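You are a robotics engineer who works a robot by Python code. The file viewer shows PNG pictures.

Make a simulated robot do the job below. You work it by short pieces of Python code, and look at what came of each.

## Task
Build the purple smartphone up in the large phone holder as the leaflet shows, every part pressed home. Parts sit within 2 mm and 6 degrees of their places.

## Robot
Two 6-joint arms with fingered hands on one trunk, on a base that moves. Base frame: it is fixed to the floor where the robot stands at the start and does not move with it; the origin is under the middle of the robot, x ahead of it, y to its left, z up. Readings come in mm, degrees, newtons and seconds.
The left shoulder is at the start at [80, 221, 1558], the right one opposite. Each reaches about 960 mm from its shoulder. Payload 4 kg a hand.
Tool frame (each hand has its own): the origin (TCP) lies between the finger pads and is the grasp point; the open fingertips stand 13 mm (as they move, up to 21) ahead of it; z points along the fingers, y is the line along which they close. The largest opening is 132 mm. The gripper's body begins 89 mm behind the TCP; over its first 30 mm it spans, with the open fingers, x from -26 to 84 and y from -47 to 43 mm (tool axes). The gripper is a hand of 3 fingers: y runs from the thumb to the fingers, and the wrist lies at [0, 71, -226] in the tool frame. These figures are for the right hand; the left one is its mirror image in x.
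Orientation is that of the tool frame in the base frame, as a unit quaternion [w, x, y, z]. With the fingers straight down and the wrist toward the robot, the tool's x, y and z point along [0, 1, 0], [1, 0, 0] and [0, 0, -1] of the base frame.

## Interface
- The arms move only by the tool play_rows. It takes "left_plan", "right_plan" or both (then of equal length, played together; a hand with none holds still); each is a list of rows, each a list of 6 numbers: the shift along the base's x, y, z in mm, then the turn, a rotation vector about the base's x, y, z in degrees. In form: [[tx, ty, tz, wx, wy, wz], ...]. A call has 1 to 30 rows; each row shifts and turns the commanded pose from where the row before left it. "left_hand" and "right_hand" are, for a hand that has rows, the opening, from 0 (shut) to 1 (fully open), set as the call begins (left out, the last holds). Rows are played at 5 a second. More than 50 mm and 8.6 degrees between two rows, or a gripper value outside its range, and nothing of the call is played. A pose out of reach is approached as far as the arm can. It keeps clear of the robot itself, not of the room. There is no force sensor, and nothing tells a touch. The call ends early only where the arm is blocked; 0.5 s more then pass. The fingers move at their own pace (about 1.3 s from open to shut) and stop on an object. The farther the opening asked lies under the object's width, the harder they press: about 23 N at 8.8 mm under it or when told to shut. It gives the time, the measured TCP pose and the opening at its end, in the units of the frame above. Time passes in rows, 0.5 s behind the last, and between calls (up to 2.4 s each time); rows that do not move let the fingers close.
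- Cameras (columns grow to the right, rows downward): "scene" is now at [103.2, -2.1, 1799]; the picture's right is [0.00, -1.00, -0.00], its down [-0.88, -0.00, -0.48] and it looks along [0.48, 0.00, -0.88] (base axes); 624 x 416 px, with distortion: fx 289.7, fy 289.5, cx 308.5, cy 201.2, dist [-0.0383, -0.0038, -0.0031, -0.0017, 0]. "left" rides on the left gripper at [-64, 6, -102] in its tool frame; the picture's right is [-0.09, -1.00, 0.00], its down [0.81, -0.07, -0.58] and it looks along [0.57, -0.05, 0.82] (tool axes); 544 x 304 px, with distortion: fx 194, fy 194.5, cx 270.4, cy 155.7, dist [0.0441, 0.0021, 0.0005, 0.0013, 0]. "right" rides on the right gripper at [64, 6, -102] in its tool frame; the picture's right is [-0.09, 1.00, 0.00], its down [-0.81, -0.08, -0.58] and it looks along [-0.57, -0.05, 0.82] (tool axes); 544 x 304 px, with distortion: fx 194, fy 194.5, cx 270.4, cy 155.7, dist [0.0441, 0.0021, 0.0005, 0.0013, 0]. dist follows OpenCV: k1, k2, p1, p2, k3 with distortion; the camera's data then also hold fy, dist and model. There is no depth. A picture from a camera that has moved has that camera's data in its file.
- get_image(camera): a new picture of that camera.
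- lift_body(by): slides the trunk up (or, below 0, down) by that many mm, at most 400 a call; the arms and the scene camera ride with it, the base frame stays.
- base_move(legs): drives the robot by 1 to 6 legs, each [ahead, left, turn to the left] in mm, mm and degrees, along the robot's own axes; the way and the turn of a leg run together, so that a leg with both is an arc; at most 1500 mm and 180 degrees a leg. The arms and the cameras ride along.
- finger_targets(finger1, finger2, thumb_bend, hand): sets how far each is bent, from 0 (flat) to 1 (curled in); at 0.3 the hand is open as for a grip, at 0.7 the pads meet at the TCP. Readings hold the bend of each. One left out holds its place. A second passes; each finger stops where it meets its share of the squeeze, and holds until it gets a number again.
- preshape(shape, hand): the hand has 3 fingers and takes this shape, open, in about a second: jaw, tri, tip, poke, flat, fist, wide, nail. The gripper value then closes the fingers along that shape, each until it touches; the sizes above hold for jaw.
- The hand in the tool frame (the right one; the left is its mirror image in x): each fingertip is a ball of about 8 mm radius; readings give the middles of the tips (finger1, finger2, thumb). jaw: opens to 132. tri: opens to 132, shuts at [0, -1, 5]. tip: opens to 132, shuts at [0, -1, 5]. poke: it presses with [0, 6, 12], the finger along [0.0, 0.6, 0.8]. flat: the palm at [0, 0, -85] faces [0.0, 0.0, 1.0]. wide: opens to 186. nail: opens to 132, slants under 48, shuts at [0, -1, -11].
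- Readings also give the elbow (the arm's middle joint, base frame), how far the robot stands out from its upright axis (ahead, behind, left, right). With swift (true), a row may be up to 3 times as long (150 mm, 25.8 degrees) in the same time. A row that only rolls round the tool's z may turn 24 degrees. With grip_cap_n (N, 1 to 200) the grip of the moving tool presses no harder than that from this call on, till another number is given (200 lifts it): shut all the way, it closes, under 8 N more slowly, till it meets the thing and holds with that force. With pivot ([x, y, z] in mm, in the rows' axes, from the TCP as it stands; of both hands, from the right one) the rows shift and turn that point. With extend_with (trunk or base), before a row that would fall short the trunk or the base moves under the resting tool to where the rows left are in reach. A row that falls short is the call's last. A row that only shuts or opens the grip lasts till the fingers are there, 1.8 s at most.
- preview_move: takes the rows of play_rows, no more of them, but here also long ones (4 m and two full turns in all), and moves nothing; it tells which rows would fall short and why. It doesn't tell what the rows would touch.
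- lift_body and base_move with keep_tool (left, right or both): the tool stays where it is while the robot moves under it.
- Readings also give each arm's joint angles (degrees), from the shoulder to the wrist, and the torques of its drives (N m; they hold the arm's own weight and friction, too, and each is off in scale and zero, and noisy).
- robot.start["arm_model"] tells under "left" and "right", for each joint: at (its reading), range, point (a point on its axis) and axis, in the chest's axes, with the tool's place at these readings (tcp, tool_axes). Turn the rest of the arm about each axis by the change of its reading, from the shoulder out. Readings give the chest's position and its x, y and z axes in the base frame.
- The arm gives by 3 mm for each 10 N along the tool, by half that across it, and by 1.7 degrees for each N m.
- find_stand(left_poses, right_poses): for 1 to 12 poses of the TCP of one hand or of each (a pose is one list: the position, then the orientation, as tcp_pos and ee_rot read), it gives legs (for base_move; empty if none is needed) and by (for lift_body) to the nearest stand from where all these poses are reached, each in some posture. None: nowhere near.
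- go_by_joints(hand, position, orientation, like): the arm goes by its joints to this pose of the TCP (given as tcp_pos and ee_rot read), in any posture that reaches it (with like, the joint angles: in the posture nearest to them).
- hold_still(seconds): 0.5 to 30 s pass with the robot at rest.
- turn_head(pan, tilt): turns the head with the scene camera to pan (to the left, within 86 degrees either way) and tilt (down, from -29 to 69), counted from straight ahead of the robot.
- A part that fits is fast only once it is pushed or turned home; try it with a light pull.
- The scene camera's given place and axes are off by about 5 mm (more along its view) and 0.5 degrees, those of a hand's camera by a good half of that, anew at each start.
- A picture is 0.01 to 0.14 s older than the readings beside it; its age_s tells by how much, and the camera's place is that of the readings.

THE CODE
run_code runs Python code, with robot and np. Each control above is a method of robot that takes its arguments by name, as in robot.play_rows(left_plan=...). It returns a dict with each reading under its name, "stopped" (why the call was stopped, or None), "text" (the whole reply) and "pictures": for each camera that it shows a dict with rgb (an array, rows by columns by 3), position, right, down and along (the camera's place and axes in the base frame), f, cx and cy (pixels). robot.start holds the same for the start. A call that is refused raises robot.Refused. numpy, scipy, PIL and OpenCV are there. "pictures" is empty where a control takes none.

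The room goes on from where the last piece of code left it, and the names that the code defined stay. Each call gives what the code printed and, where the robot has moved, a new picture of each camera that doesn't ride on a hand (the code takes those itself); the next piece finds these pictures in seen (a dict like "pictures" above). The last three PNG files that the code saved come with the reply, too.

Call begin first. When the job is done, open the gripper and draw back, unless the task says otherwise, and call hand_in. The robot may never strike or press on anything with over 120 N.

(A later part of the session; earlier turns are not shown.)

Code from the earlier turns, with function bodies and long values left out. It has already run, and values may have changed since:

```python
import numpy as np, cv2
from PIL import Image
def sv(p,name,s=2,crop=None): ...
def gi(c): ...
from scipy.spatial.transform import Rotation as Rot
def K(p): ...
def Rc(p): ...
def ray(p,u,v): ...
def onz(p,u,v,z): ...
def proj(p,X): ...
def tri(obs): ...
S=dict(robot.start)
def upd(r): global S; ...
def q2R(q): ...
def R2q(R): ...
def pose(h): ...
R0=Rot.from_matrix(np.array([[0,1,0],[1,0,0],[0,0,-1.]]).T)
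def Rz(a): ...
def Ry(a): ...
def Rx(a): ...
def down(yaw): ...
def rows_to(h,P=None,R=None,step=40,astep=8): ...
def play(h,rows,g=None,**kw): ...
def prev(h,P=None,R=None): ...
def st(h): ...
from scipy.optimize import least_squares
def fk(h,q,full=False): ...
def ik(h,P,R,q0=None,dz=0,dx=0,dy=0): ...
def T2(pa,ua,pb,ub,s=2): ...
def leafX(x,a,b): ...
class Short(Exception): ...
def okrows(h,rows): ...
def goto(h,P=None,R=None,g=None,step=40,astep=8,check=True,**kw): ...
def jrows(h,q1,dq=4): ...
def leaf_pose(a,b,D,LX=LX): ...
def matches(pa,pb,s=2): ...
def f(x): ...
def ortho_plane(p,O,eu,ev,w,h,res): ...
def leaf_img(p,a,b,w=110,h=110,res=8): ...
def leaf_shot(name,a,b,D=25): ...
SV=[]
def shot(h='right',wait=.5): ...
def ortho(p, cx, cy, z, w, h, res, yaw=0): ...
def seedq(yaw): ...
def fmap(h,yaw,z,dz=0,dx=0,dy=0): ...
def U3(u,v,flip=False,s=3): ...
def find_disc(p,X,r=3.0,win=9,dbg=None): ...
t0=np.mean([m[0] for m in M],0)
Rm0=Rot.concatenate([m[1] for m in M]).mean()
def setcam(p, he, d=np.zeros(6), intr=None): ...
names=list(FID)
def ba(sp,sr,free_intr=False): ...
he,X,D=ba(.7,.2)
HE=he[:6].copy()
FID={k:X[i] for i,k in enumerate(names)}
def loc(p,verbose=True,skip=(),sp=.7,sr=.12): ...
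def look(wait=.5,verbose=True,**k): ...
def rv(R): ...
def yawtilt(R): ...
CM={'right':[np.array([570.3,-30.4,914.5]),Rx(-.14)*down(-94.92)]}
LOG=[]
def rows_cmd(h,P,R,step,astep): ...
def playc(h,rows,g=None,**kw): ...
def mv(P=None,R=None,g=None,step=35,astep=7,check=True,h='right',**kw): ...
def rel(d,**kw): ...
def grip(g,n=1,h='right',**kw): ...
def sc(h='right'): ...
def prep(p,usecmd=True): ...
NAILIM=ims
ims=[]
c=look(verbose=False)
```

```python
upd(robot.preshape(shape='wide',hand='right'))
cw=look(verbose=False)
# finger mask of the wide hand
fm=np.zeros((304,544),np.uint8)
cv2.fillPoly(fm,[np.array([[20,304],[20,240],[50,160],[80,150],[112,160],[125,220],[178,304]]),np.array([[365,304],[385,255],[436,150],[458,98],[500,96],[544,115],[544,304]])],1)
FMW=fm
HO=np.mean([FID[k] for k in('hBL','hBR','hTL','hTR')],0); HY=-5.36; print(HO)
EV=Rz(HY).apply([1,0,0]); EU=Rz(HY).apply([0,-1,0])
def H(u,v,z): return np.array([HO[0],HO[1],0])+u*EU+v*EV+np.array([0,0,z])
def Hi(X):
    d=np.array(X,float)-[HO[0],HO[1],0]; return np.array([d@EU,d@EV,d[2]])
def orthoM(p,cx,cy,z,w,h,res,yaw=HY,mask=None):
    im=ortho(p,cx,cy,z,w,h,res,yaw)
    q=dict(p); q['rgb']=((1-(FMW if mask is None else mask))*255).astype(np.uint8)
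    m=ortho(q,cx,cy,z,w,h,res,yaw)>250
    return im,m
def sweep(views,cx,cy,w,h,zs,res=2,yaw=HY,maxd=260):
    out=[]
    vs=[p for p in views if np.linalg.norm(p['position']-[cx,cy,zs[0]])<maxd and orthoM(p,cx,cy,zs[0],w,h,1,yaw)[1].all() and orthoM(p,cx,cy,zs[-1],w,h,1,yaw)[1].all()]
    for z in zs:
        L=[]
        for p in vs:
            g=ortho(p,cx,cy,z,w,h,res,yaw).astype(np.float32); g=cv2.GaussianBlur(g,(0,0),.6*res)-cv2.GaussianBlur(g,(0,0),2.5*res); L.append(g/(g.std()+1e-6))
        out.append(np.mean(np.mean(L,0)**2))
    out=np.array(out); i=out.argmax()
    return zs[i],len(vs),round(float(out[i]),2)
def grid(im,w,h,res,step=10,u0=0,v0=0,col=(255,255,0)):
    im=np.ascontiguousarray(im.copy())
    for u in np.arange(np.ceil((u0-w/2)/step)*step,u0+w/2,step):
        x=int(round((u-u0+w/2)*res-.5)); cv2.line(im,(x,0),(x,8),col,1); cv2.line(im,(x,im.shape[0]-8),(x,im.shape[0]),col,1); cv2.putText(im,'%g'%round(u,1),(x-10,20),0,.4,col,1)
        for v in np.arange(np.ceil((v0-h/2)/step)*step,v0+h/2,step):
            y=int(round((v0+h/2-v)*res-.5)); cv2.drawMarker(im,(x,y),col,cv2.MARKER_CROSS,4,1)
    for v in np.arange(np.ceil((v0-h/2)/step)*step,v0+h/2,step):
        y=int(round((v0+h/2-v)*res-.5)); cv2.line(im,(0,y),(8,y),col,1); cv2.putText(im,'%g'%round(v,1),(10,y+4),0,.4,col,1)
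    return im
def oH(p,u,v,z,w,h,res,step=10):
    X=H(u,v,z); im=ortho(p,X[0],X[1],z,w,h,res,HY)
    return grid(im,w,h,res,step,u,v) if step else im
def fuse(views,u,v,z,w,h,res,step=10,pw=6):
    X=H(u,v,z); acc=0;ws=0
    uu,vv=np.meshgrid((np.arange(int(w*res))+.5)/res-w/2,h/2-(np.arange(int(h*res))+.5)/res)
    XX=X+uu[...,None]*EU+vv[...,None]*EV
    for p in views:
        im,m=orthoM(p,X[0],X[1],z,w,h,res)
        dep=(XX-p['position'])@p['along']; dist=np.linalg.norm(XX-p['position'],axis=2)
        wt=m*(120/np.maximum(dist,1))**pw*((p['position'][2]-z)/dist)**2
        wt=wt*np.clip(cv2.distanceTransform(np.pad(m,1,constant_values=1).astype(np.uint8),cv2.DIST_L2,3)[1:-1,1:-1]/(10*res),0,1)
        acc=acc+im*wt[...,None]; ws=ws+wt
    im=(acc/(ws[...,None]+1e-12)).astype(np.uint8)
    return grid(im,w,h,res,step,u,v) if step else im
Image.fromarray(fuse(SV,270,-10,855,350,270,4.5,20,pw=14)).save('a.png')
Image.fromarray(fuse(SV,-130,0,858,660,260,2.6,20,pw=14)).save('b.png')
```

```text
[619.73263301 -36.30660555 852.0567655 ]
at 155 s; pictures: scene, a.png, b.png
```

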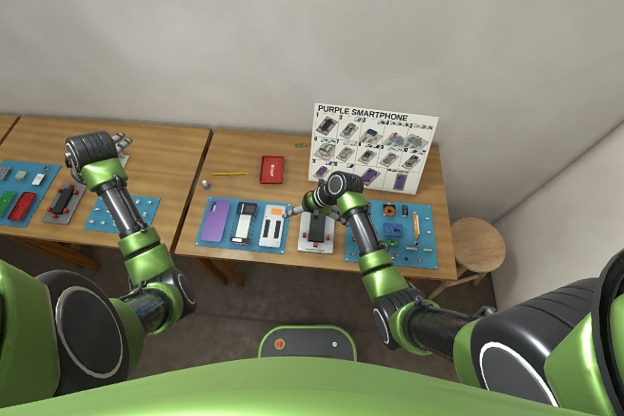

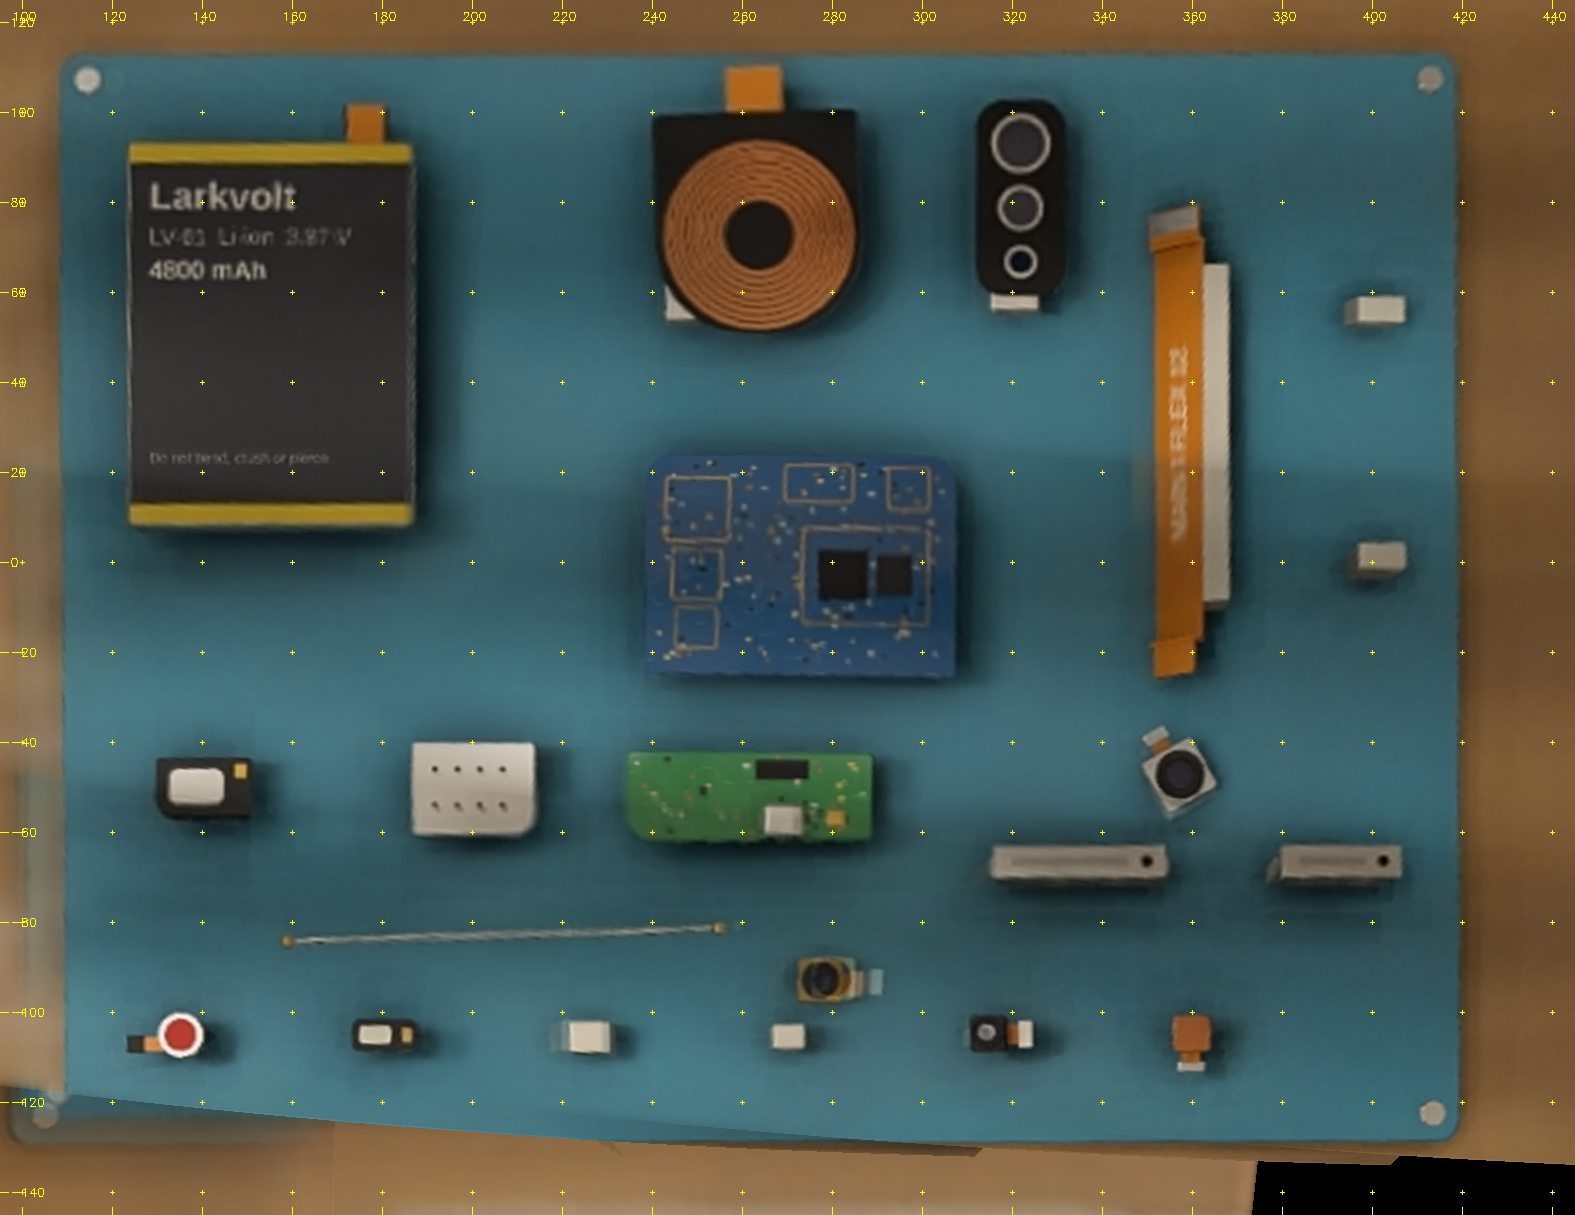

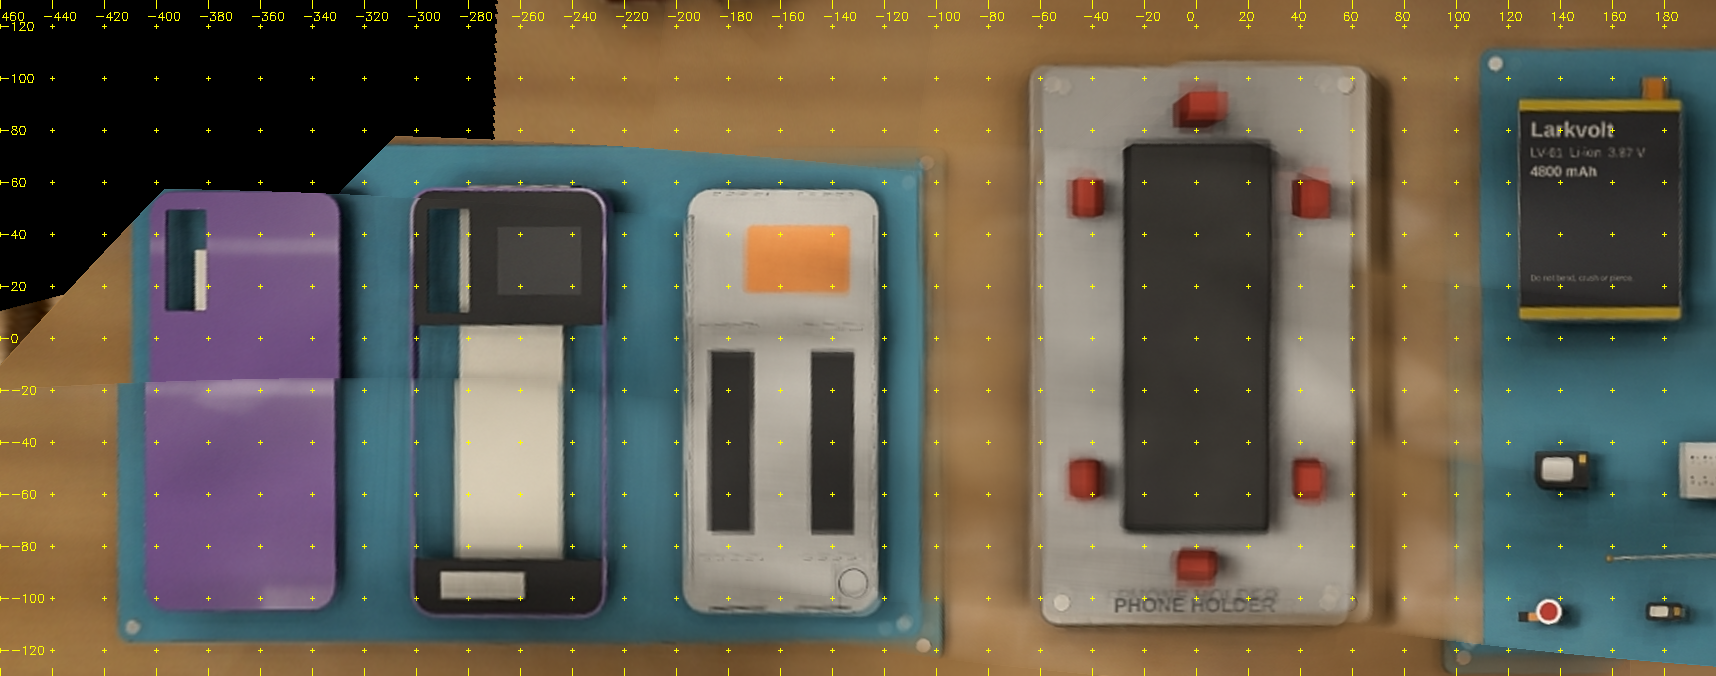

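```python
zs=np.arange(843,875,.25)
PT={'battery':(150,72,36,22),'coil':(263.5,73,22,22),'lens':(322,80,12,36),'flex':(357,27,5,44),'board':(256,0,30,36),'chips':(288,-3,20,8),'speaker':(140,-50,17,10),'shield':(199,-50,22,14),'sub':(250,-52,24,14),
 'bigcam':(357,-47,13,13),'brL':(345,-66,14,5),'brS':(398,-66,14,5),'coaxL':(160,-84,10,8),'coaxR':(252,-81,10,8),'vib':(135,-105,9,9),'ear':(180,-105,12,6),'goldcam':(278,-93,10,10),'blackcam':(315,-105,7,7),'front':(360,-105,10,10),
 'riser1':(226,-105,11,9),'riser2':(270,-105,9,7),'fr_orange':(-154,30,46,32),'fr_strip':(-160,-72,60,14),'fr_ring':(-132,-94,14,14),'mid_top':(-253,30,40,34),'mid_bot':(-275,-95,40,16),'back':(-388,30,22,44),'bedB':(0,-73,66,12),'bedT':(0,73,66,12),'text':(0,-101,70,10),'stopR':(44,-54,12,18)}
for k,(u,v,w,h) in PT.items():
    X=H(u,v,0); print(k,sweep(SV,X[0],X[1],w,h,zs,3,maxd=235))
```

```text
battery (np.float64(857.25), 3, 0.97)
coil (np.float64(853.5), 6, 0.9)
lens (np.float64(855.25), 4, 0.93)
flex (np.float64(849.0), 3, 0.83)
board (np.float64(854.25), 6, 0.66)
chips (np.float64(854.25), 6, 0.83)
speaker (np.float64(856.25), 3, 0.97)
shield (np.float64(843.0), 2, 0.88)
sub (np.float64(854.25), 4, 0.78)
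bigcam (np.float64(850.25), 4, 0.87)
brL (np.float64(843.0), 2, 0.95)
brS (np.float64(843.0), 2, 0.96)
coaxL (np.float64(845.5), 3, 0.76)
coaxR (np.float64(847.25), 3, 0.76)
vib (np.float64(855.5), 5, 0.87)
ear (np.float64(855.0), 2, 0.95)
goldcam (np.float64(849.5), 3, 0.81)
blackcam (np.float64(857.5), 2, 0.9)
front (np.float64(856.75), 2, 0.95)
riser1 (np.float64(853.25), 3, 0.94)
riser2 (np.float64(853.5), 3, 0.94)
fr_orange (np.float64(854.5), 2, 0.93)
fr_strip (np.float64(855.0), 5, 0.97)
fr_ring (np.float64(855.5), 3, 0.88)
mid_top (np.float64(858.25), 2, 0.95)
mid_bot (np.float64(859.25), 3, 0.95)
numpy/_core/fromnumeric.py:3860: RuntimeWarning: Mean of empty slice.
  return _methods._mean(a, axis=axis, dtype=dtype,
numpy/_core/_methods.py:144: RuntimeWarning: invalid value encountered in scalar divide
  ret = ret.dtype.type(ret / rcount)
back (np.float64(843.0), 0, nan)
bedB (np.float64(861.5), 10, 0.61)
bedT (np.float64(863.0), 5, 0.71)
text (np.float64(851.5), 7, 0.84)
stopR (np.float64(867.0), 9, 0.56)
at 155 s; pictures: none, as the robot has not moved
```

```python
CAL=[]
for P,R in (([590,-30,940],down(-95)),([640,-30,930],Ry(-30)*down(-95)),([690,-30,925],Ry(-50)*down(-95)),([540,-30,930],Ry(18)*down(-95)),([580,10,960],Rx(25)*down(-95)),([580,-70,960],Rx(-25)*down(-95)),([600,-30,930],down(-125)),([600,-30,930],Ry(-25)*down(-60)),([600,-30,930],down(-95))):
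    try:
        mv(P,R); c=look(); CAL.append(c)
    except Short as e: print(e)
sc()
sv(np.vstack([np.hstack([CAL[i]['rgb'],CAL[i+1]['rgb']]) for i in range(0,len(CAL)-1,2)]),'a.png',1.3)
```

```text
loc ['hBL', 'hBR', 'rBL', 'lBR'] res 0.09 d [-0.35  0.29 -0.17 -0.02  0.   -0.11]
loc ['hBL', 'hBR', 'hTL', 'hTR', 'rTL', 'lBR', 'lTR'] res 0.2 d [-0.13 -0.03  0.98  0.04  0.01 -0.09]
loc ['hTL', 'hTR', 'rTL', 'lTR'] res 0.07 d [-0.04 -0.59  0.46 -0.08 -0.01 -0.05]
loc ['hBL', 'hBR', 'rBL', 'lBR'] res 0.11 d [-0.04  0.14 -0.15 -0.    0.01 -0.11]
loc ['hBL', 'lBR'] res 0.04 d [-0.12  0.06  0.24  0.01  0.01 -0.02]
loc ['hBL', 'hBR', 'rBL', 'rBR'] res 0.09 d [-0.46 -0.34 -0.57  0.    0.01 -0.06]
loc ['hBL', 'hBR', 'rBL', 'lBR', 'lTR'] res 0.17 d [-0.23 -0.32 -0.04  0.05 -0.05 -0.19]
loc ['hBL', 'hBR', 'hTR', 'rBL', 'rTL'] res 0.08 d [ 0.33 -0.12 -0.52 -0.04  0.03 -0.16]
loc ['hBL', 'hBR', 'rBL', 'lBR'] res 0.19 d [ 0.08  0.6  -0.05  0.02 -0.02 -0.12]
t 175.4 cmd [600. -30. 930.] [-95.   0.   0.] read-cmd [-0.3  0.8 -1.4] gap 184.7 tips [[11.9, 102.5, -12.6], [-11.5, 100.8, -11.7], [0.6, -102.4, -13.7]] bend [0.02, 0.04, 0.21]
at 175 s; pictures: scene, a.png
```

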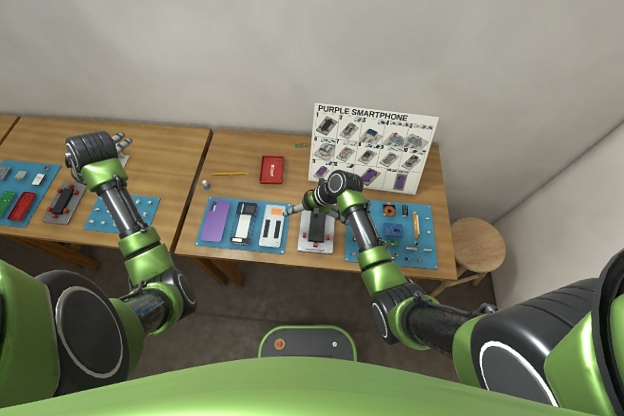

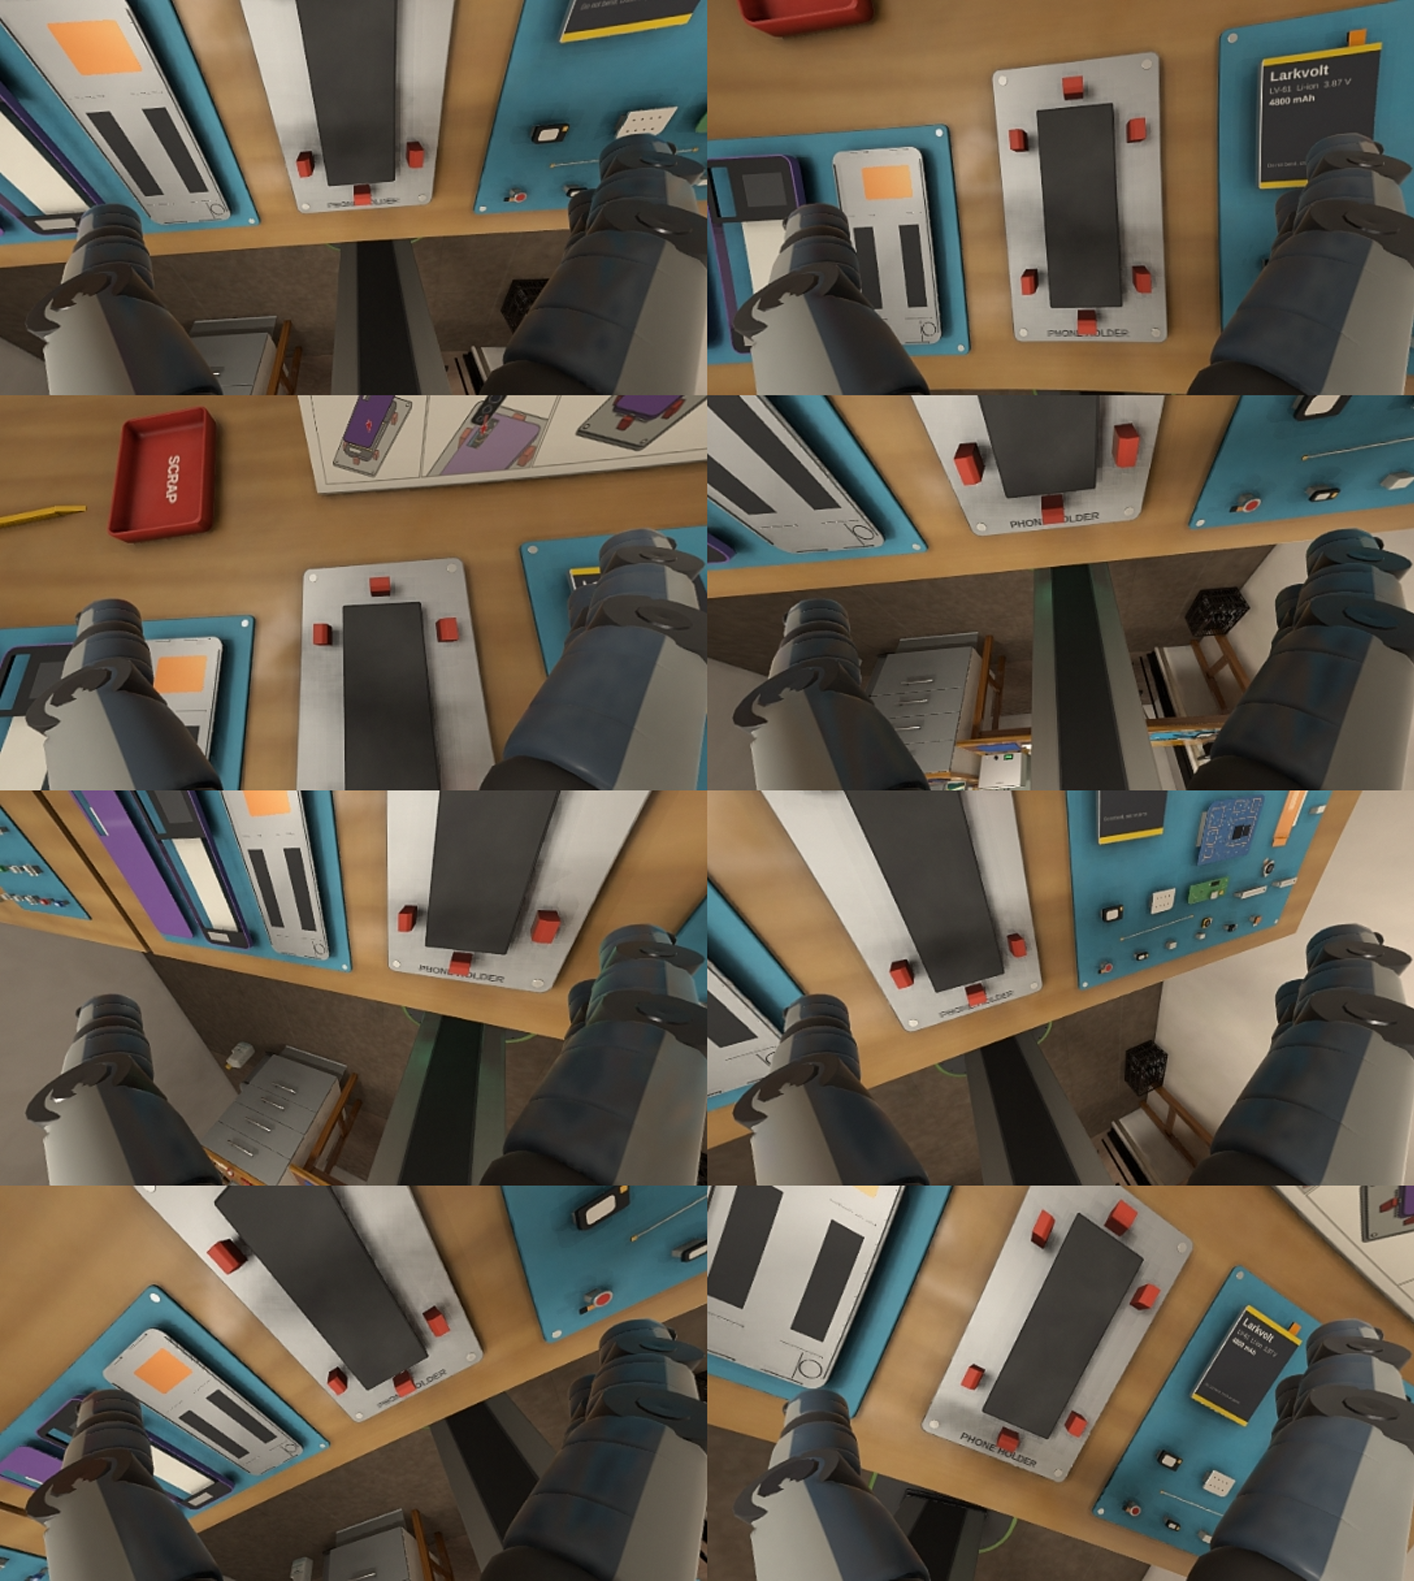

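```python
for p_ in SV:
    p_['Pt']=.5*(p_['Pt']+p_['tcp'])
SV=SV+CAL
OBS=[]
for i,p_ in enumerate(SV):
    for k,X in FID.items():
        d=find_disc(p_,X,r=3.4 if k[0]=='h' else 3.0,win=8)
        if d: OBS.append((i,k,d[0]))
he,X,D=ba(.5,.1); print(dict(zip(names,X.round(1).tolist())))
HE=he[:6].copy(); FID={k:X[i] for i,k in enumerate(names)}
for i in range(len(SV)): SV[i]=setcam(SV[i],HE,D[i])
HO=np.mean([FID[k] for k in('hBL','hBR','hTL','hTR')],0)
e=(FID['hTL']+FID['hTR']-FID['hBL']-FID['hBR']); e2=FID['hTL']+FID['hBL']-FID['hTR']-FID['hBR']; print(HO,np.degrees(np.arctan2(e[1],e[0])),np.degrees(np.arctan2(e2[1],e2[0]))-90)
print({k:Hi(v).round(2) for k,v in FID.items()})
for k in ('bedB','bedT','text'):
    u,v,w,h=PT[k]; X_=H(u,v,0); print(k,sweep(SV,X_[0],X_[1],w,h,zs,3,maxd=235))
```

```text
cost 54.00076649877187 he [-2.19  1.05  0.76  0.12  0.1   0.05  0.   -0.   -0.  ] pixrms 0.09381874629138004 Dstd [0.35 0.3  0.3  0.02 0.04 0.06]
{'hBL': [524.1, 26.3, 851.5], 'hBR': [514.2, -79.7, 851.7], 'hTL': [725.4, 7.8, 851.4], 'hTR': [715.4, -98.4, 851.4], 'rBL': [486.8, -136.4, 845.0], 'rTL': [721.9, -158.3, 844.7], 'lBR': [512.6, 86.4, 844.8], 'lTR': [697.9, 69.3, 844.6], 'rTR': [692.7, -462.6, 845.7], 'rBR': [458.7, -440.8, 845.8], 'lBL': [541.2, 391.5, 844.5]}
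[619.78708294 -35.98244017 851.48932415] -5.291154410941513 -5.347851804507513
{'hBL': array([ -53.11, -101.06,  851.51]), 'hBR': array([  53.36, -101.01,  851.7 ]), 'hTL': array([-53.41, 101.04, 851.35]), 'hTR': array([ 53.16, 101.03, 851.4 ]), 'rBL': array([ 112.36, -122.98,  844.99]), 'rTL': array([112.21, 113.09, 844.73]), 'lBR': array([-111.79, -118.14,  844.85]), 'lTR': array([-112.11,   67.9 ,  844.56]), 'rTR': array([417.98, 112.42, 845.73]), 'rBR': array([ 418.09, -122.52,  845.79]), 'lBL': array([-418.3 , -118.2 ,  844.48])}
bedB (np.float64(861.25), 18, 0.68)
bedT (np.float64(862.75), 8, 0.73)
text (np.float64(850.75), 10, 0.81)
at 175 s; pictures: none, as the robot has not moved
```

```python
upd(robot.preshape(shape='nail',hand='right'))
mv(H(0,-25,885),HY-90,g=.15); grip(.15)
TT=[]
for z in (868,866,864,863,862,861,860,859,858,857):
    mv(H(0,-25,z),check=False); c=look(verbose=False,wait=0); TT.append(c)
    print(z,'vis',Hi(c['Pc']).round(2),c['nfid'],'rd',c['tcp'][2],'tq',S['right_joint torques'],'tips',np.array(S['right_fingertips'])[:,1:].ravel())
    if c['Pc'][2]-z>1.3: break
mv(H(0,-25,875)); sc()
sv(np.vstack([np.hstack([TT[i]['rgb'][80:230,170:380] for i in (0,-3,-1)])]),'a.png',3)
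```

```text
868 vis [ -1.49 -24.51 867.58] 2 rd 868.4 tq [-1.65, 14.95, 0.78, 6.96, 0.52, -0.05, -0.08] tips [ 18.  -10.6  17.9 -10.6 -19.6 -12.4]
866 vis [ -1.29 -25.12 865.5 ] 2 rd 865.5 tq [-0.01, 14.2, 0.05, 6.67, 0.53, -0.01, -0.07] tips [ 18.  -10.6  17.9 -10.6 -19.6 -12.4]
864 vis [ -1.13 -24.82 863.87] 2 rd 864.3 tq [-0.69, 15.33, 0.87, 7.18, 0.56, -0.17, 0.0] tips [ 18.  -10.6  17.9 -10.6 -19.6 -12.4]
863 vis [-7.8000e-01 -2.4700e+01  8.6297e+02] 3 rd 861.5 tq [-0.32, 13.99, 0.29, 7.42, 0.36, 0.08, -0.1] tips [ 18.  -10.6  17.9 -10.6 -19.6 -12.4]
862 vis [ -0.95 -24.64 862.65] 3 rd 861.1 tq [-0.89, 13.77, 0.45, 5.58, -0.02, -0.07, -0.16] tips [ 18.  -10.6  17.9 -10.6 -19.6 -12.4]
861 vis [ -1.22 -24.8  862.16] 3 rd 861.0 tq [-0.88, 13.54, 1.0, 5.33, -0.06, -0.08, -0.11] tips [ 18.  -10.6  17.9 -10.6 -19.6 -12.4]
860 vis [ -1.41 -24.92 861.93] 3 rd 862.8 tq [-1.1, 13.33, 0.31, 5.42, -0.19, -0.01, -0.23] tips [ 18.  -10.6  17.9 -10.6 -18.7 -11.9]
t 183.5 cmd [594.9 -33.6 875. ] [-95.4  -0.    0. ] read-cmd [-0.1  0.8 -0.5] gap 19.9 tips [[11.6, 18.0, -10.6], [-12.2, 17.9, -10.6], [-0.3, -19.3, -12.4]] bend [0.7, 0.7, 0.48]
at 183 s; pictures: scene, a.png
```

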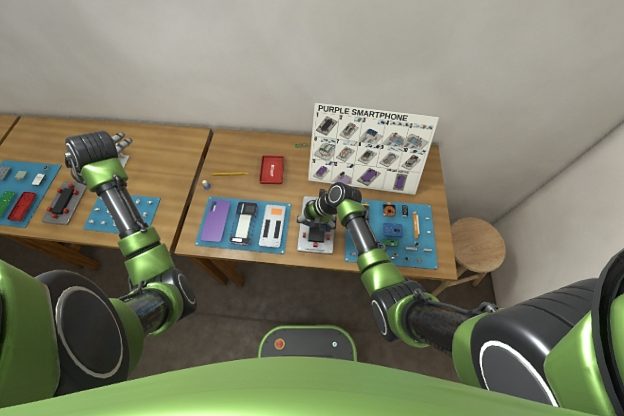

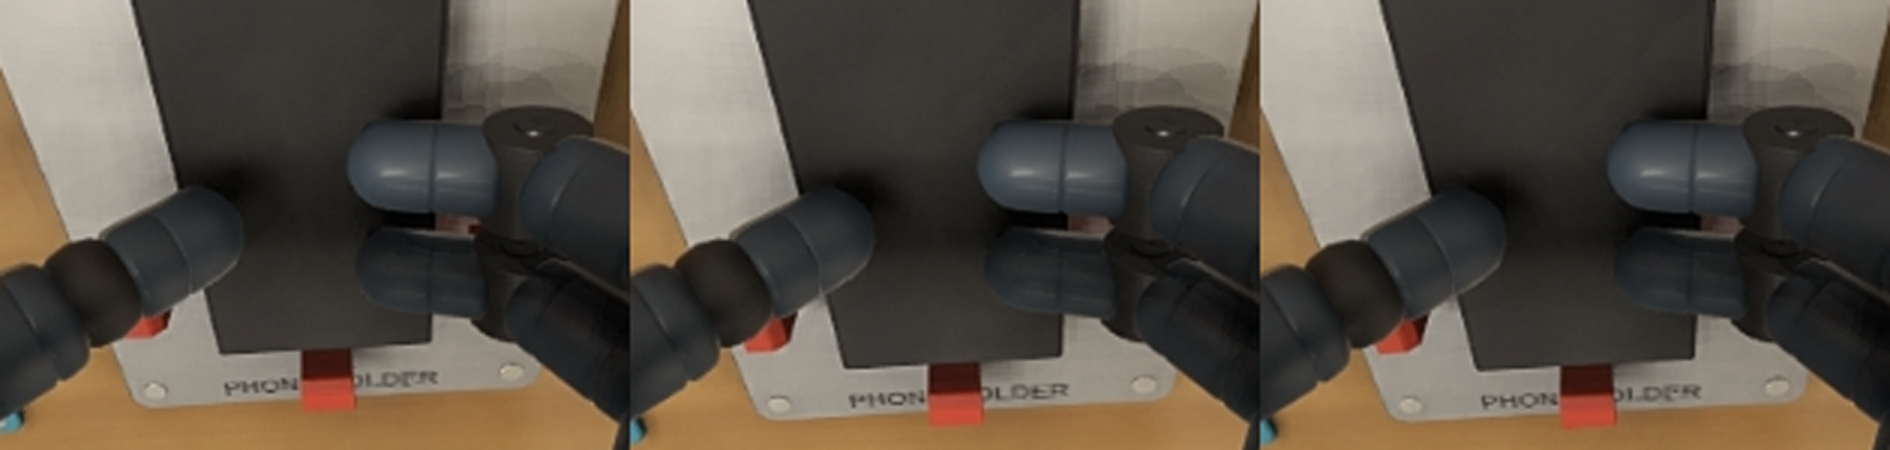

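```python
HY=-5.32; EV=Rz(HY).apply([1,0,0]); EU=Rz(HY).apply([0,-1,0])
def toolcam(p):
    q=dict(p); Rcam=(Rot.from_rotvec(np.radians(HE[3:6]))*Rm0).as_matrix()
    q['position']=t0+HE[:3]; q['right'],q['down'],q['along']=Rcam.T; return q
def side(p,x,y0=-50,y1=60,z0=-50,z1=20,res=8,gain=1.8):
    im=ortho_plane(toolcam(p),np.array([x,y0,z0]),np.array([0,1.,0]),np.array([0,0,1.]),y1-y0,z1-z0,res)
    im=np.clip(im.astype(float)*gain,0,255).astype(np.uint8)
    for y in range(y0,y1,10):
        cv2.putText(im,str(y),(int((y-y0)*res),12),0,.4,(255,255,0))
        for z in range(z0,z1,10): cv2.drawMarker(im,(int((y-y0)*res),int((z-z0)*res)),(255,255,0),0,5)
    for z in range(z0,z1,10): cv2.putText(im,str(z),(2,int((z-z0)*res)),0,.4,(255,255,0))
    for t in p['tips']:
        if abs(t[0]-x)<3: cv2.circle(im,(int((t[1]-y0)*res),int((t[2]-z0)*res)),8*res,(255,0,0),1)
    return im
c=NAILIM[3]
Image.fromarray(np.vstack([np.hstack([side(c,12),side(c,0)]),np.hstack([side(ims[0],12),side(ims[0],0)])])).save('a.png')
```

```text
at 183 s; pictures: a.png
```

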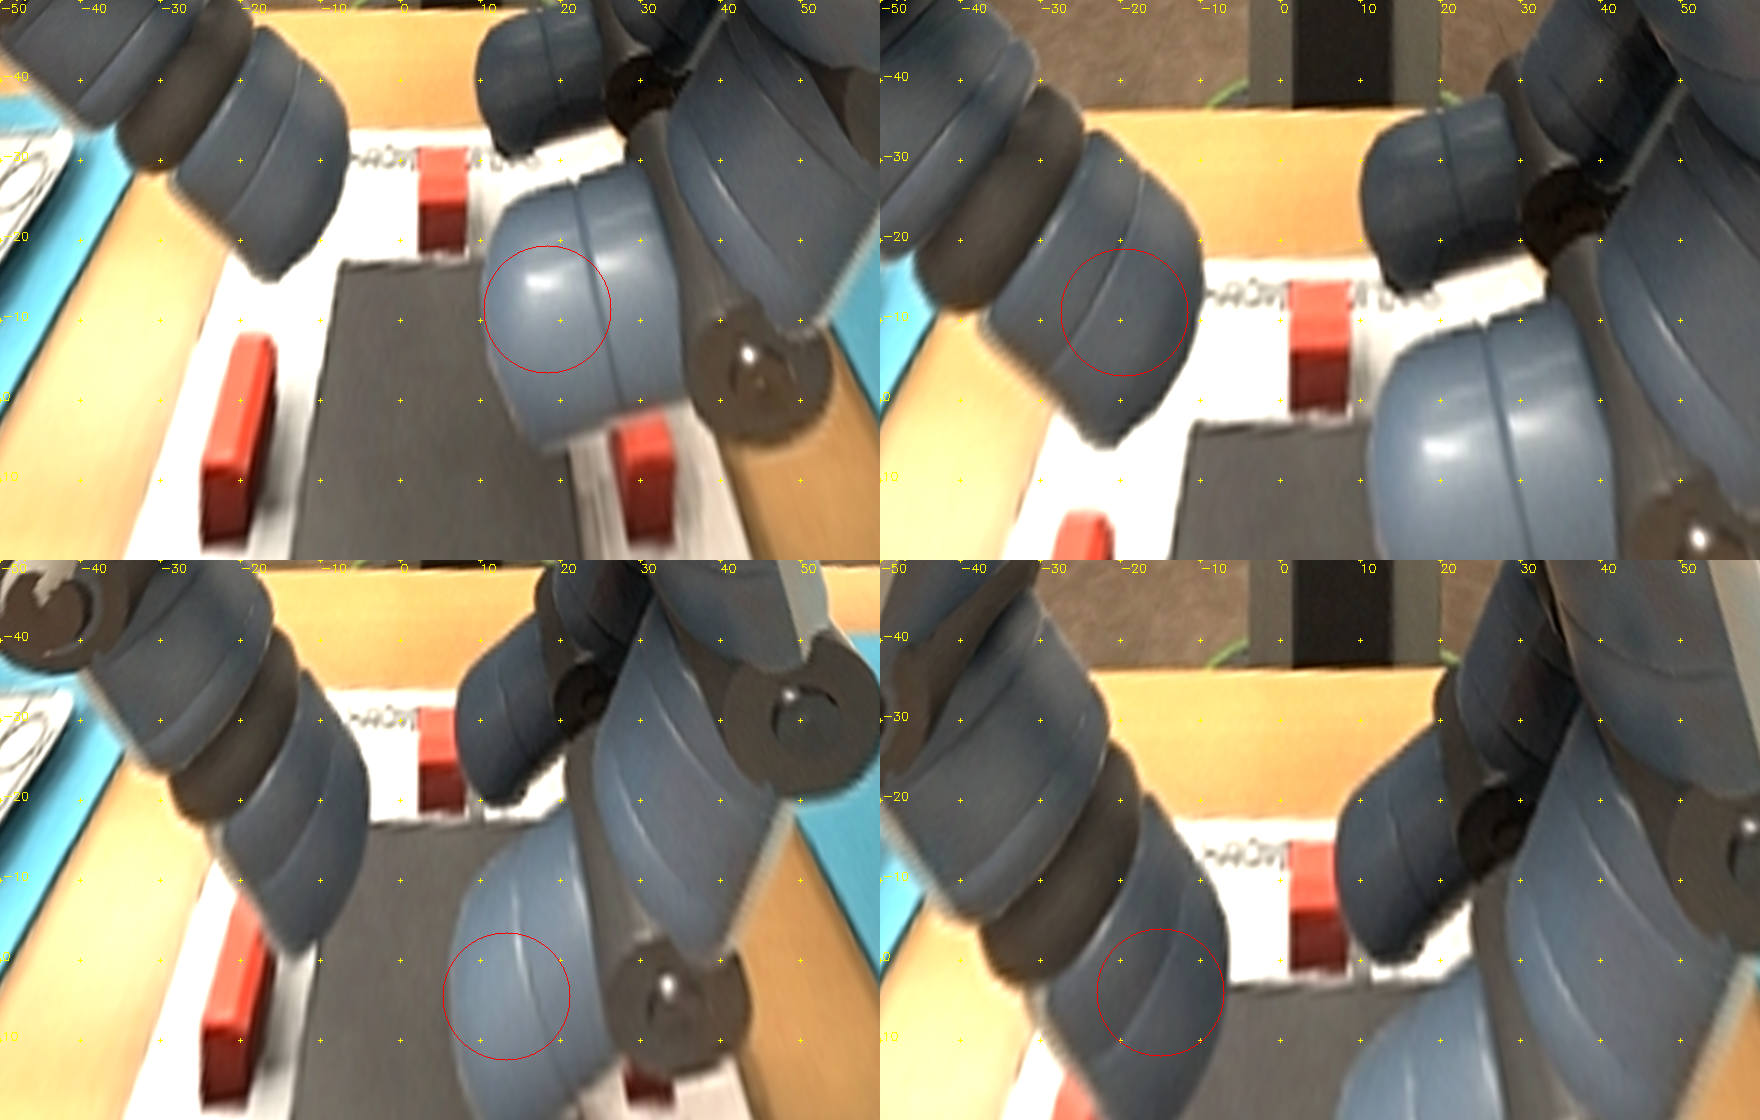

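```python
import time
mv(H(0,-25,895)); upd(robot.preshape(shape='jaw',hand='right')); grip(.15)
def tq(): return np.array(S['right_joint torques'])
def touch(u,v,zs_,lim=1.2):
    out=[]
    for z in zs_:
        mv(H(u,v,z),check=False); c=look(verbose=False,wait=0); out.append(c)
        print(z,'vis',np.round(Hi(c['Pc']),2).tolist(),c['nfid'],'rd',c['tcp'][2],'tq',S['right_joint torques'],'tips',np.array(S['right_fingertips'])[:,1:].ravel())
        if c['Pc'][2]-z>lim: break
    return out
TT=touch(0,-25,(882,880,878,877,876,875,874,873,872,871,870))
mv(H(0,-25,895)); sc()
```

```text
882 vis [-0.39, -24.87, 881.58] 1 rd 881.5 tq [-0.99, 13.72, 0.2, 7.43, 0.45, -0.22, 0.0] tips [ 18.4   5.7  18.6   6.1 -19.7   4.2]
880 vis [-0.43, -24.83, 880.18] 1 rd 880.4 tq [-0.59, 15.15, 0.08, 6.94, 0.51, -0.07, 0.05] tips [ 18.4   5.7  18.6   6.1 -19.7   4.2]
878 vis [-0.69, -24.91, 878.61] 1 rd 878.7 tq [-1.13, 12.69, 0.89, 7.12, 0.48, -0.15, 0.13] tips [ 18.4   5.7  18.6   6.1 -19.7   4.2]
877 vis [-0.68, -24.76, 878.53] 1 rd 878.5 tq [-2.91, 12.76, 0.29, 5.34, 0.51, 0.07, -0.05] tips [ 17.7   5.4  18.1   5.2 -19.7   4.2]
t 190.7 cmd [594.9 -33.7 895. ] [-95.4  -0.    0. ] read-cmd [ 0.1 -0.  -1.1] gap 20.9 tips [[11.7, 18.8, 6.1], [-12.2, 18.1, 5.2], [0.5, -19.7, 4.2]] bend [0.64, 0.64, 0.63]
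at 191 s; pictures: scene
```

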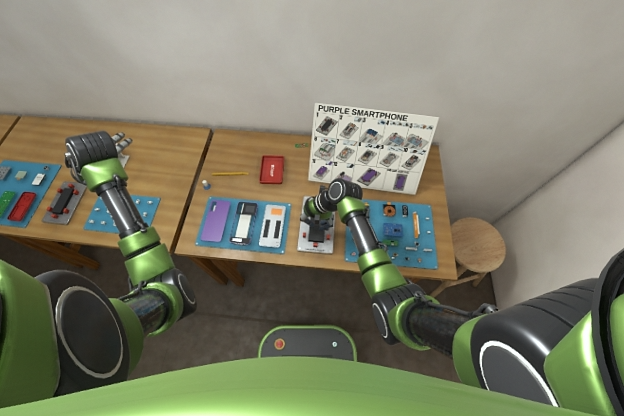

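```python
LM={}
LRES=4
def feat(im):
    g=cv2.cvtColor(im,cv2.COLOR_RGB2LAB).astype(np.float32); return cv2.GaussianBlur(g,(0,0),1.0)
def addlm(name,u,v,z,w,h,views=None,pw=5):
    LM[name]=dict(X=H(u,v,z),w=w,h=h,t=feat(fuse(SV if views is None else views,u,v,z,w,h,LRES,0,pw)))
def match_t(p,X,t,w,h,m=3,thr=.85):
    uv=proj(p,[X+a*EU*w/2+b*EV*h/2 for a in(-1,1) for b in(-1,1)])
    if uv[:,0].min()<2 or uv[:,0].max()>541 or uv[:,1].min()<2 or uv[:,1].max()>301: return None
    g=feat(ortho(p,X[0],X[1],X[2],w+2*m,h+2*m,LRES,HY))
    r=cv2.matchTemplate(g,t,cv2.TM_CCOEFF_NORMED); _,mx,_,(i,j)=cv2.minMaxLoc(r)
    if mx<thr or i in(0,r.shape[1]-1) or j in (0,r.shape[0]-1): return None
    di=(r[j,i-1]-r[j,i+1])/(2*(r[j,i-1]-2*mx+r[j,i+1])); dj=(r[j-1,i]-r[j+1,i])/(2*(r[j-1,i]-2*mx+r[j+1,i]))
    Y=X+EU*((i+di)/LRES-m)-EV*((j+dj)/LRES-m)
    return proj(p,Y)[0],mx,Y
def loc(p,verbose=True,skip=(),sp=.8,sr=.15,only=None):
    c=p
    for it in range(2):
        ob=[]
        for k,X in FID.items():
            if k in skip or np.linalg.norm(X-p['position'])>330: continue
            d=find_disc(c,X,r=3.4 if k[0]=='h' else 3.0,win=9)
            if d and d[1]>.8: ob.append((k,X,d[0],.15))
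        for k,L in LM.items():
            if k in skip or np.linalg.norm(L['X']-p['position'])>280: continue
            d=match_t(c,L['X'],L['t'],L['w'],L['h'])
            if d: ob.append((k,L['X'],d[0],L.get('s',.22)))
        def f(d):
            cc=setcam(p,HE,d)
            return np.concatenate([(proj(cc,X)[0]-uv)/s for k,X,uv,s in ob]+[d/np.r_[[sp]*3,[sr]*3]])
        s=least_squares(f,np.zeros(6),loss='cauchy',f_scale=2.5)
        c=setcam(p,HE,s.x); c['nfid']=len(ob)
        if np.abs(s.x[:3]).max()<1.2: break
    c['res']={o[0]:round(float(np.hypot(*s.fun[2*i:2*i+2])*o[3]),2) for i,o in enumerate(ob)}
    if verbose: print('loc',c['res'],'d',s.x.round(2))
    return c
zb=861.6
for nm,u,v,z,w,h in [('txt1',-19,-101,851.1,26,9),('txt2',14,-101,851.1,30,9),('bedBL',-27,-74,zb,8,8),('bedBR',27,-74,zb,8,8),('bedTL',-27,74,zb,8,8),('bedTR',27,74,zb,8,8),
   ('bat1',147,72,856.8,40,26),('bat2',150,22,856.8,44,8),('coil',263.5,73,853.2,30,30),('lens',322,80,855,18,40),('spk',140,-50,855.8,26,18),('vib',134,-105,855,20,14),('ear',180,-105,854.6,18,10),
   ('shield',199,-50,855,24,16),('sub',262,-52,853.8,50,16),('board1',255,0,853.8,30,40),('board2',288,-3,853.8,32,28),('ris1',226,-105,853,14,12),('ris2',270,-105,853,12,10),('ris3',402,56,853,16,12),('ris4',402,1,853,16,12),
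   ('frO1',-172,42,854.7,12,12),('frO2',-134,42,854.7,12,12),('frO3',-134,18,854.7,12,12),('frS1',-140,-74,854.7,24,12),('frS2',-180,-74,854.7,24,12),('frS3',-140,-5,854.7,24,12),('frS4',-180,-5,854.7,24,12),('frR',-132,-94,854.7,16,16),
   ('mid1',-275,-95,858.7,40,16),('mid2',-253,30,858.7,40,34)]:
    addlm(nm,u,v,z,w,h)
# refine each landmark's 3D place by triangulation over the survey views
def refine(k,views,verbose=True):
    L=LM[k]; ob=[]
    for p_ in views:
        if np.linalg.norm(L['X']-p_['position'])>260: continue
        d=match_t(p_,L['X'],L['t'],L['w'],L['h'],thr=.8)
        if d: ob.append((p_,d[0]))
    if len(ob)<3: print(k,'few',len(ob)); return
    s=least_squares(lambda X:np.concatenate([(proj(p_,X)[0]-uv)/.2 for p_,uv in ob]+[(X-L['X'])/[3,3,2]]),L['X'],loss='soft_l1')
    if verbose: print(k,len(ob),'shift',(s.x-L['X']).round(2),'z',s.x[2].round(2),'rms',(np.sqrt(np.mean(s.fun[:-3]**2))*.2).round(2))
    return s.x
for k in list(LM):
    x=refine(k,SV)
    if x is not None:
        u,v,_=Hi(LM[k]['X']); addlm(k,u,v,x[2],LM[k]['w'],LM[k]['h']); x=refine(k,SV,False)
        if x is not None: LM[k]['X']=x
```

```text
txt1 16 shift [-0.17  0.01 -0.52] z 850.58 rms 0.13
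txt2 10 shift [-0.16 -0.1  -0.46] z 850.64 rms 0.11
bedBL 16 shift [ 0.17 -0.27  0.9 ] z 862.5 rms 0.72
bedBR 18 shift [0.43 0.24 1.06] z 862.66 rms 0.76
bedTL 10 shift [ 0.04 -0.29  0.74] z 862.34 rms 0.78
bedTR 10 shift [-0.32  0.47  1.49] z 863.09 rms 0.15
bat1 8 shift [ 0.   -0.08  0.07] z 856.87 rms 0.11
bat2 10 shift [-0.04 -0.14  0.21] z 857.01 rms 0.2
coil 9 shift [ 0.25  0.14 -0.16] z 853.04 rms 0.26
lens 8 shift [ 0.72 -0.06 -1.09] z 853.91 rms 0.32
spk 11 shift [ 0.12  0.02 -0.22] z 855.58 rms 0.22
vib 4 shift [ 0.07 -0.12  0.18] z 855.18 rms 0.15
ear 3 shift [ 0.04 -0.05  0.52] z 855.12 rms 0.18
shield few 2
sub 3 shift [-0.42  0.06  1.02] z 854.82 rms 0.2
board1 3 shift [ 0.19  0.12 -0.21] z 853.59 rms 0.23
board2 6 shift [ 0.08  0.08 -0.02] z 853.78 rms 0.29
ris1 3 shift [ 0.14 -0.04 -0.61] z 852.39 rms 0.32
ris2 3 shift [ 0.01 -0.06 -0.36] z 852.64 rms 0.28
ris3 5 shift [ 0.08 -0.05 -0.01] z 852.99 rms 0.12
ris4 4 shift [ 0.32 -0.12 -0.14] z 852.86 rms 0.25
frO1 8 shift [-0.02  0.01  0.12] z 854.82 rms 0.26
frO2 12 shift [0.08 0.22 0.05] z 854.75 rms 0.24
frO3 15 shift [0.01 0.05 0.12] z 854.82 rms 0.17
frS1 17 shift [ 0.18 -0.09  0.26] z 854.96 rms 0.48
frS2 10 shift [ 0.15 -0.04  0.26] z 854.96 rms 0.54
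frS3 14 shift [ 0.03 -0.01  0.21] z 854.91 rms 0.19
frS4 7 shift [ 0.04 -0.02  0.34] z 855.04 rms 0.25
frR 10 shift [ 0.14 -0.08  0.26] z 854.96 rms 0.15
mid1 4 shift [-0.56  0.08 -0.57] z 858.13 rms 0.33
mid2 3 shift [-0.03  0.72 -1.27] z 857.43 rms 0.39
at 191 s; pictures: none, as the robot has not moved
```

```python
for k in ('bedBL','bedBR','bedTL','bedTR','lens','mid2'): LM.pop(k)
upd(robot.preshape(shape='nail',hand='right')); grip(.15)
def Rtool(yaw,ay=0,ax=0): return down(yaw)*Rot.from_rotvec([0,np.radians(ay),0])*Rot.from_rotvec([np.radians(ax),0,0])
R=Rtool(HY-90,35); print(R.apply([1,0,0]))
if R.apply([1,0,0])[2]<0: R=Rtool(HY-90,-35)
mv(H(0,10,895),R)
TT=touch(0,10,(879,877,875,874,873,872,871,870,869,868,867),1.5)
mv(H(0,10,895)); sc(); print(TT[-1]['res'])
mv(H(0,-25,890),HY-90)
TT2=touch(0,-25,(867,865,864,863,862,861,860),1.5)
mv(H(0,-25,895)); print(TT2[-1]['res'])
sv(TT[-1],'a.png',2)
```

```text
[ 0.81562346 -0.07595027  0.57357644]
879 vis [-0.69, 9.61, 879.36] 10 rd 879.0 tq [-1.04, 10.59, 0.64, 7.4, 0.28, 0.34, -0.13] tips [ 17.1 -11.3  17.8  -9.4 -18.7 -12.8]
877 vis [-0.55, 10.27, 876.88] 8 rd 876.8 tq [-1.72, 10.8, 0.44, 7.4, 0.24, 0.32, -0.11] tips [ 17.1 -11.3  17.8  -9.4 -18.7 -12.8]
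875 vis [-0.85, 9.91, 874.98] 8 rd 875.3 tq [-1.67, 11.16, -0.29, 7.38, 0.31, 0.32, -0.18] tips [ 17.1 -11.3  17.8  -9.4 -18.7 -12.8]
874 vis [-1.52, 9.86, 873.77] 8 rd 874.2 tq [-1.14, 10.25, 0.04, 7.17, 0.37, 0.25, -0.17] tips [ 17.1 -11.3  17.8  -9.4 -18.7 -12.8]
873 vis [-1.11, 9.95, 872.61] 7 rd 872.2 tq [-2.7, 11.58, 0.21, 7.2, 0.17, 0.28, -0.04] tips [ 17.1 -11.3  17.8  -9.4 -18.7 -12.8]
872 vis [-1.66, 9.62, 871.83] 7 rd 871.4 tq [-1.41, 10.77, 0.33, 7.26, 0.3, 0.3, -0.16] tips [ 17.1 -11.3  17.8  -9.4 -18.7 -12.8]
871 vis [-1.43, 9.68, 871.35] 7 rd 870.9 tq [-1.07, 11.06, 1.2, 6.63, 0.33, 0.29, -0.14] tips [ 17.1 -11.3  17.8  -9.4 -18.7 -12.8]
870 vis [-0.83, 9.92, 870.52] 6 rd 870.1 tq [-1.16, 9.94, 0.74, 5.64, 0.4, -0.22, 0.11] tips [ 17.1 -11.3  16.8 -11.1 -18.7 -12.8]
869 vis [-1.0, 10.27, 870.13] 5 rd 869.7 tq [-1.76, 9.1, 0.31, 4.95, 0.29, -0.26, 0.22] tips [ 17.1 -11.3  18.1 -11.8 -18.7 -12.8]
868 vis [-1.1, 10.4, 869.7] 5 rd 869.6 tq [-1.73, 7.99, -0.01, 3.82, 0.37, -0.48, 0.31] tips [ 17.1 -11.3  18.1 -11.8 -18.7 -12.8]
t 203.0 cmd [629.7 -36.9 895. ] [-95.3  -3.2 -34.8] read-cmd [ 0.2  0.5 -0.5] gap 20.0 tips [[11.9, 17.1, -11.3], [-11.5, 19.0, -10.1], [-0.8, -18.7, -12.8]] bend [0.7, 0.69, 0.48]
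{'lTR': 0.07, 'frO1': 0.04, 'frO2': 0.18, 'frO3': 0.14, 'frS3': 0.09}
867 vis [-0.14, -25.62, 865.92] 4 rd 866.0 tq [-0.92, 14.08, 0.6, 6.69, 0.56, -0.07, -0.08] tips [ 17.1 -11.3  18.5  -9.5 -18.7 -12.8]
865 vis [-0.64, -25.21, 864.25] 3 rd 865.1 tq [-1.14, 14.45, 1.3, 7.31, 0.62, -0.06, -0.05] tips [ 17.1 -11.3  18.5  -9.5 -18.7 -12.8]
864 vis [-0.82, -25.3, 863.55] 4 rd 863.2 tq [-1.06, 14.97, 0.68, 7.43, 0.48, -0.15, -0.1] tips [ 17.1 -11.3  18.5  -9.5 -18.7 -12.8]
863 vis [-0.68, -25.21, 862.62] 4 rd 862.9 tq [-1.1, 15.14, -0.4, 7.34, 0.53, 0.01, -0.05] tips [ 17.1 -11.3  18.5  -9.5 -18.7 -12.8]
862 vis [-0.43, -25.32, 862.25] 3 rd 862.6 tq [-1.06, 14.03, 0.59, 6.99, 0.43, -0.13, -0.03] tips [ 17.1 -11.3  18.5  -9.5 -18.7 -12.8]
861 vis [-0.85, -25.24, 861.75] 4 rd 861.4 tq [-0.74, 13.33, -0.43, 6.93, 0.01, -0.1, -0.14] tips [ 17.1 -11.3  18.5  -9.5 -18.7 -12.8]
860 vis [-0.85, -25.27, 861.72] 3 rd 861.4 tq [-0.66, 13.57, -0.12, 5.57, -0.21, 0.1, -0.19] tips [ 17.1 -11.3  18.5  -9.5 -18.  -12.1]
{'hBR': 0.08, 'spk': 0.07, 'frS2': 0.07}
at 209 s; pictures: scene, a.png
```

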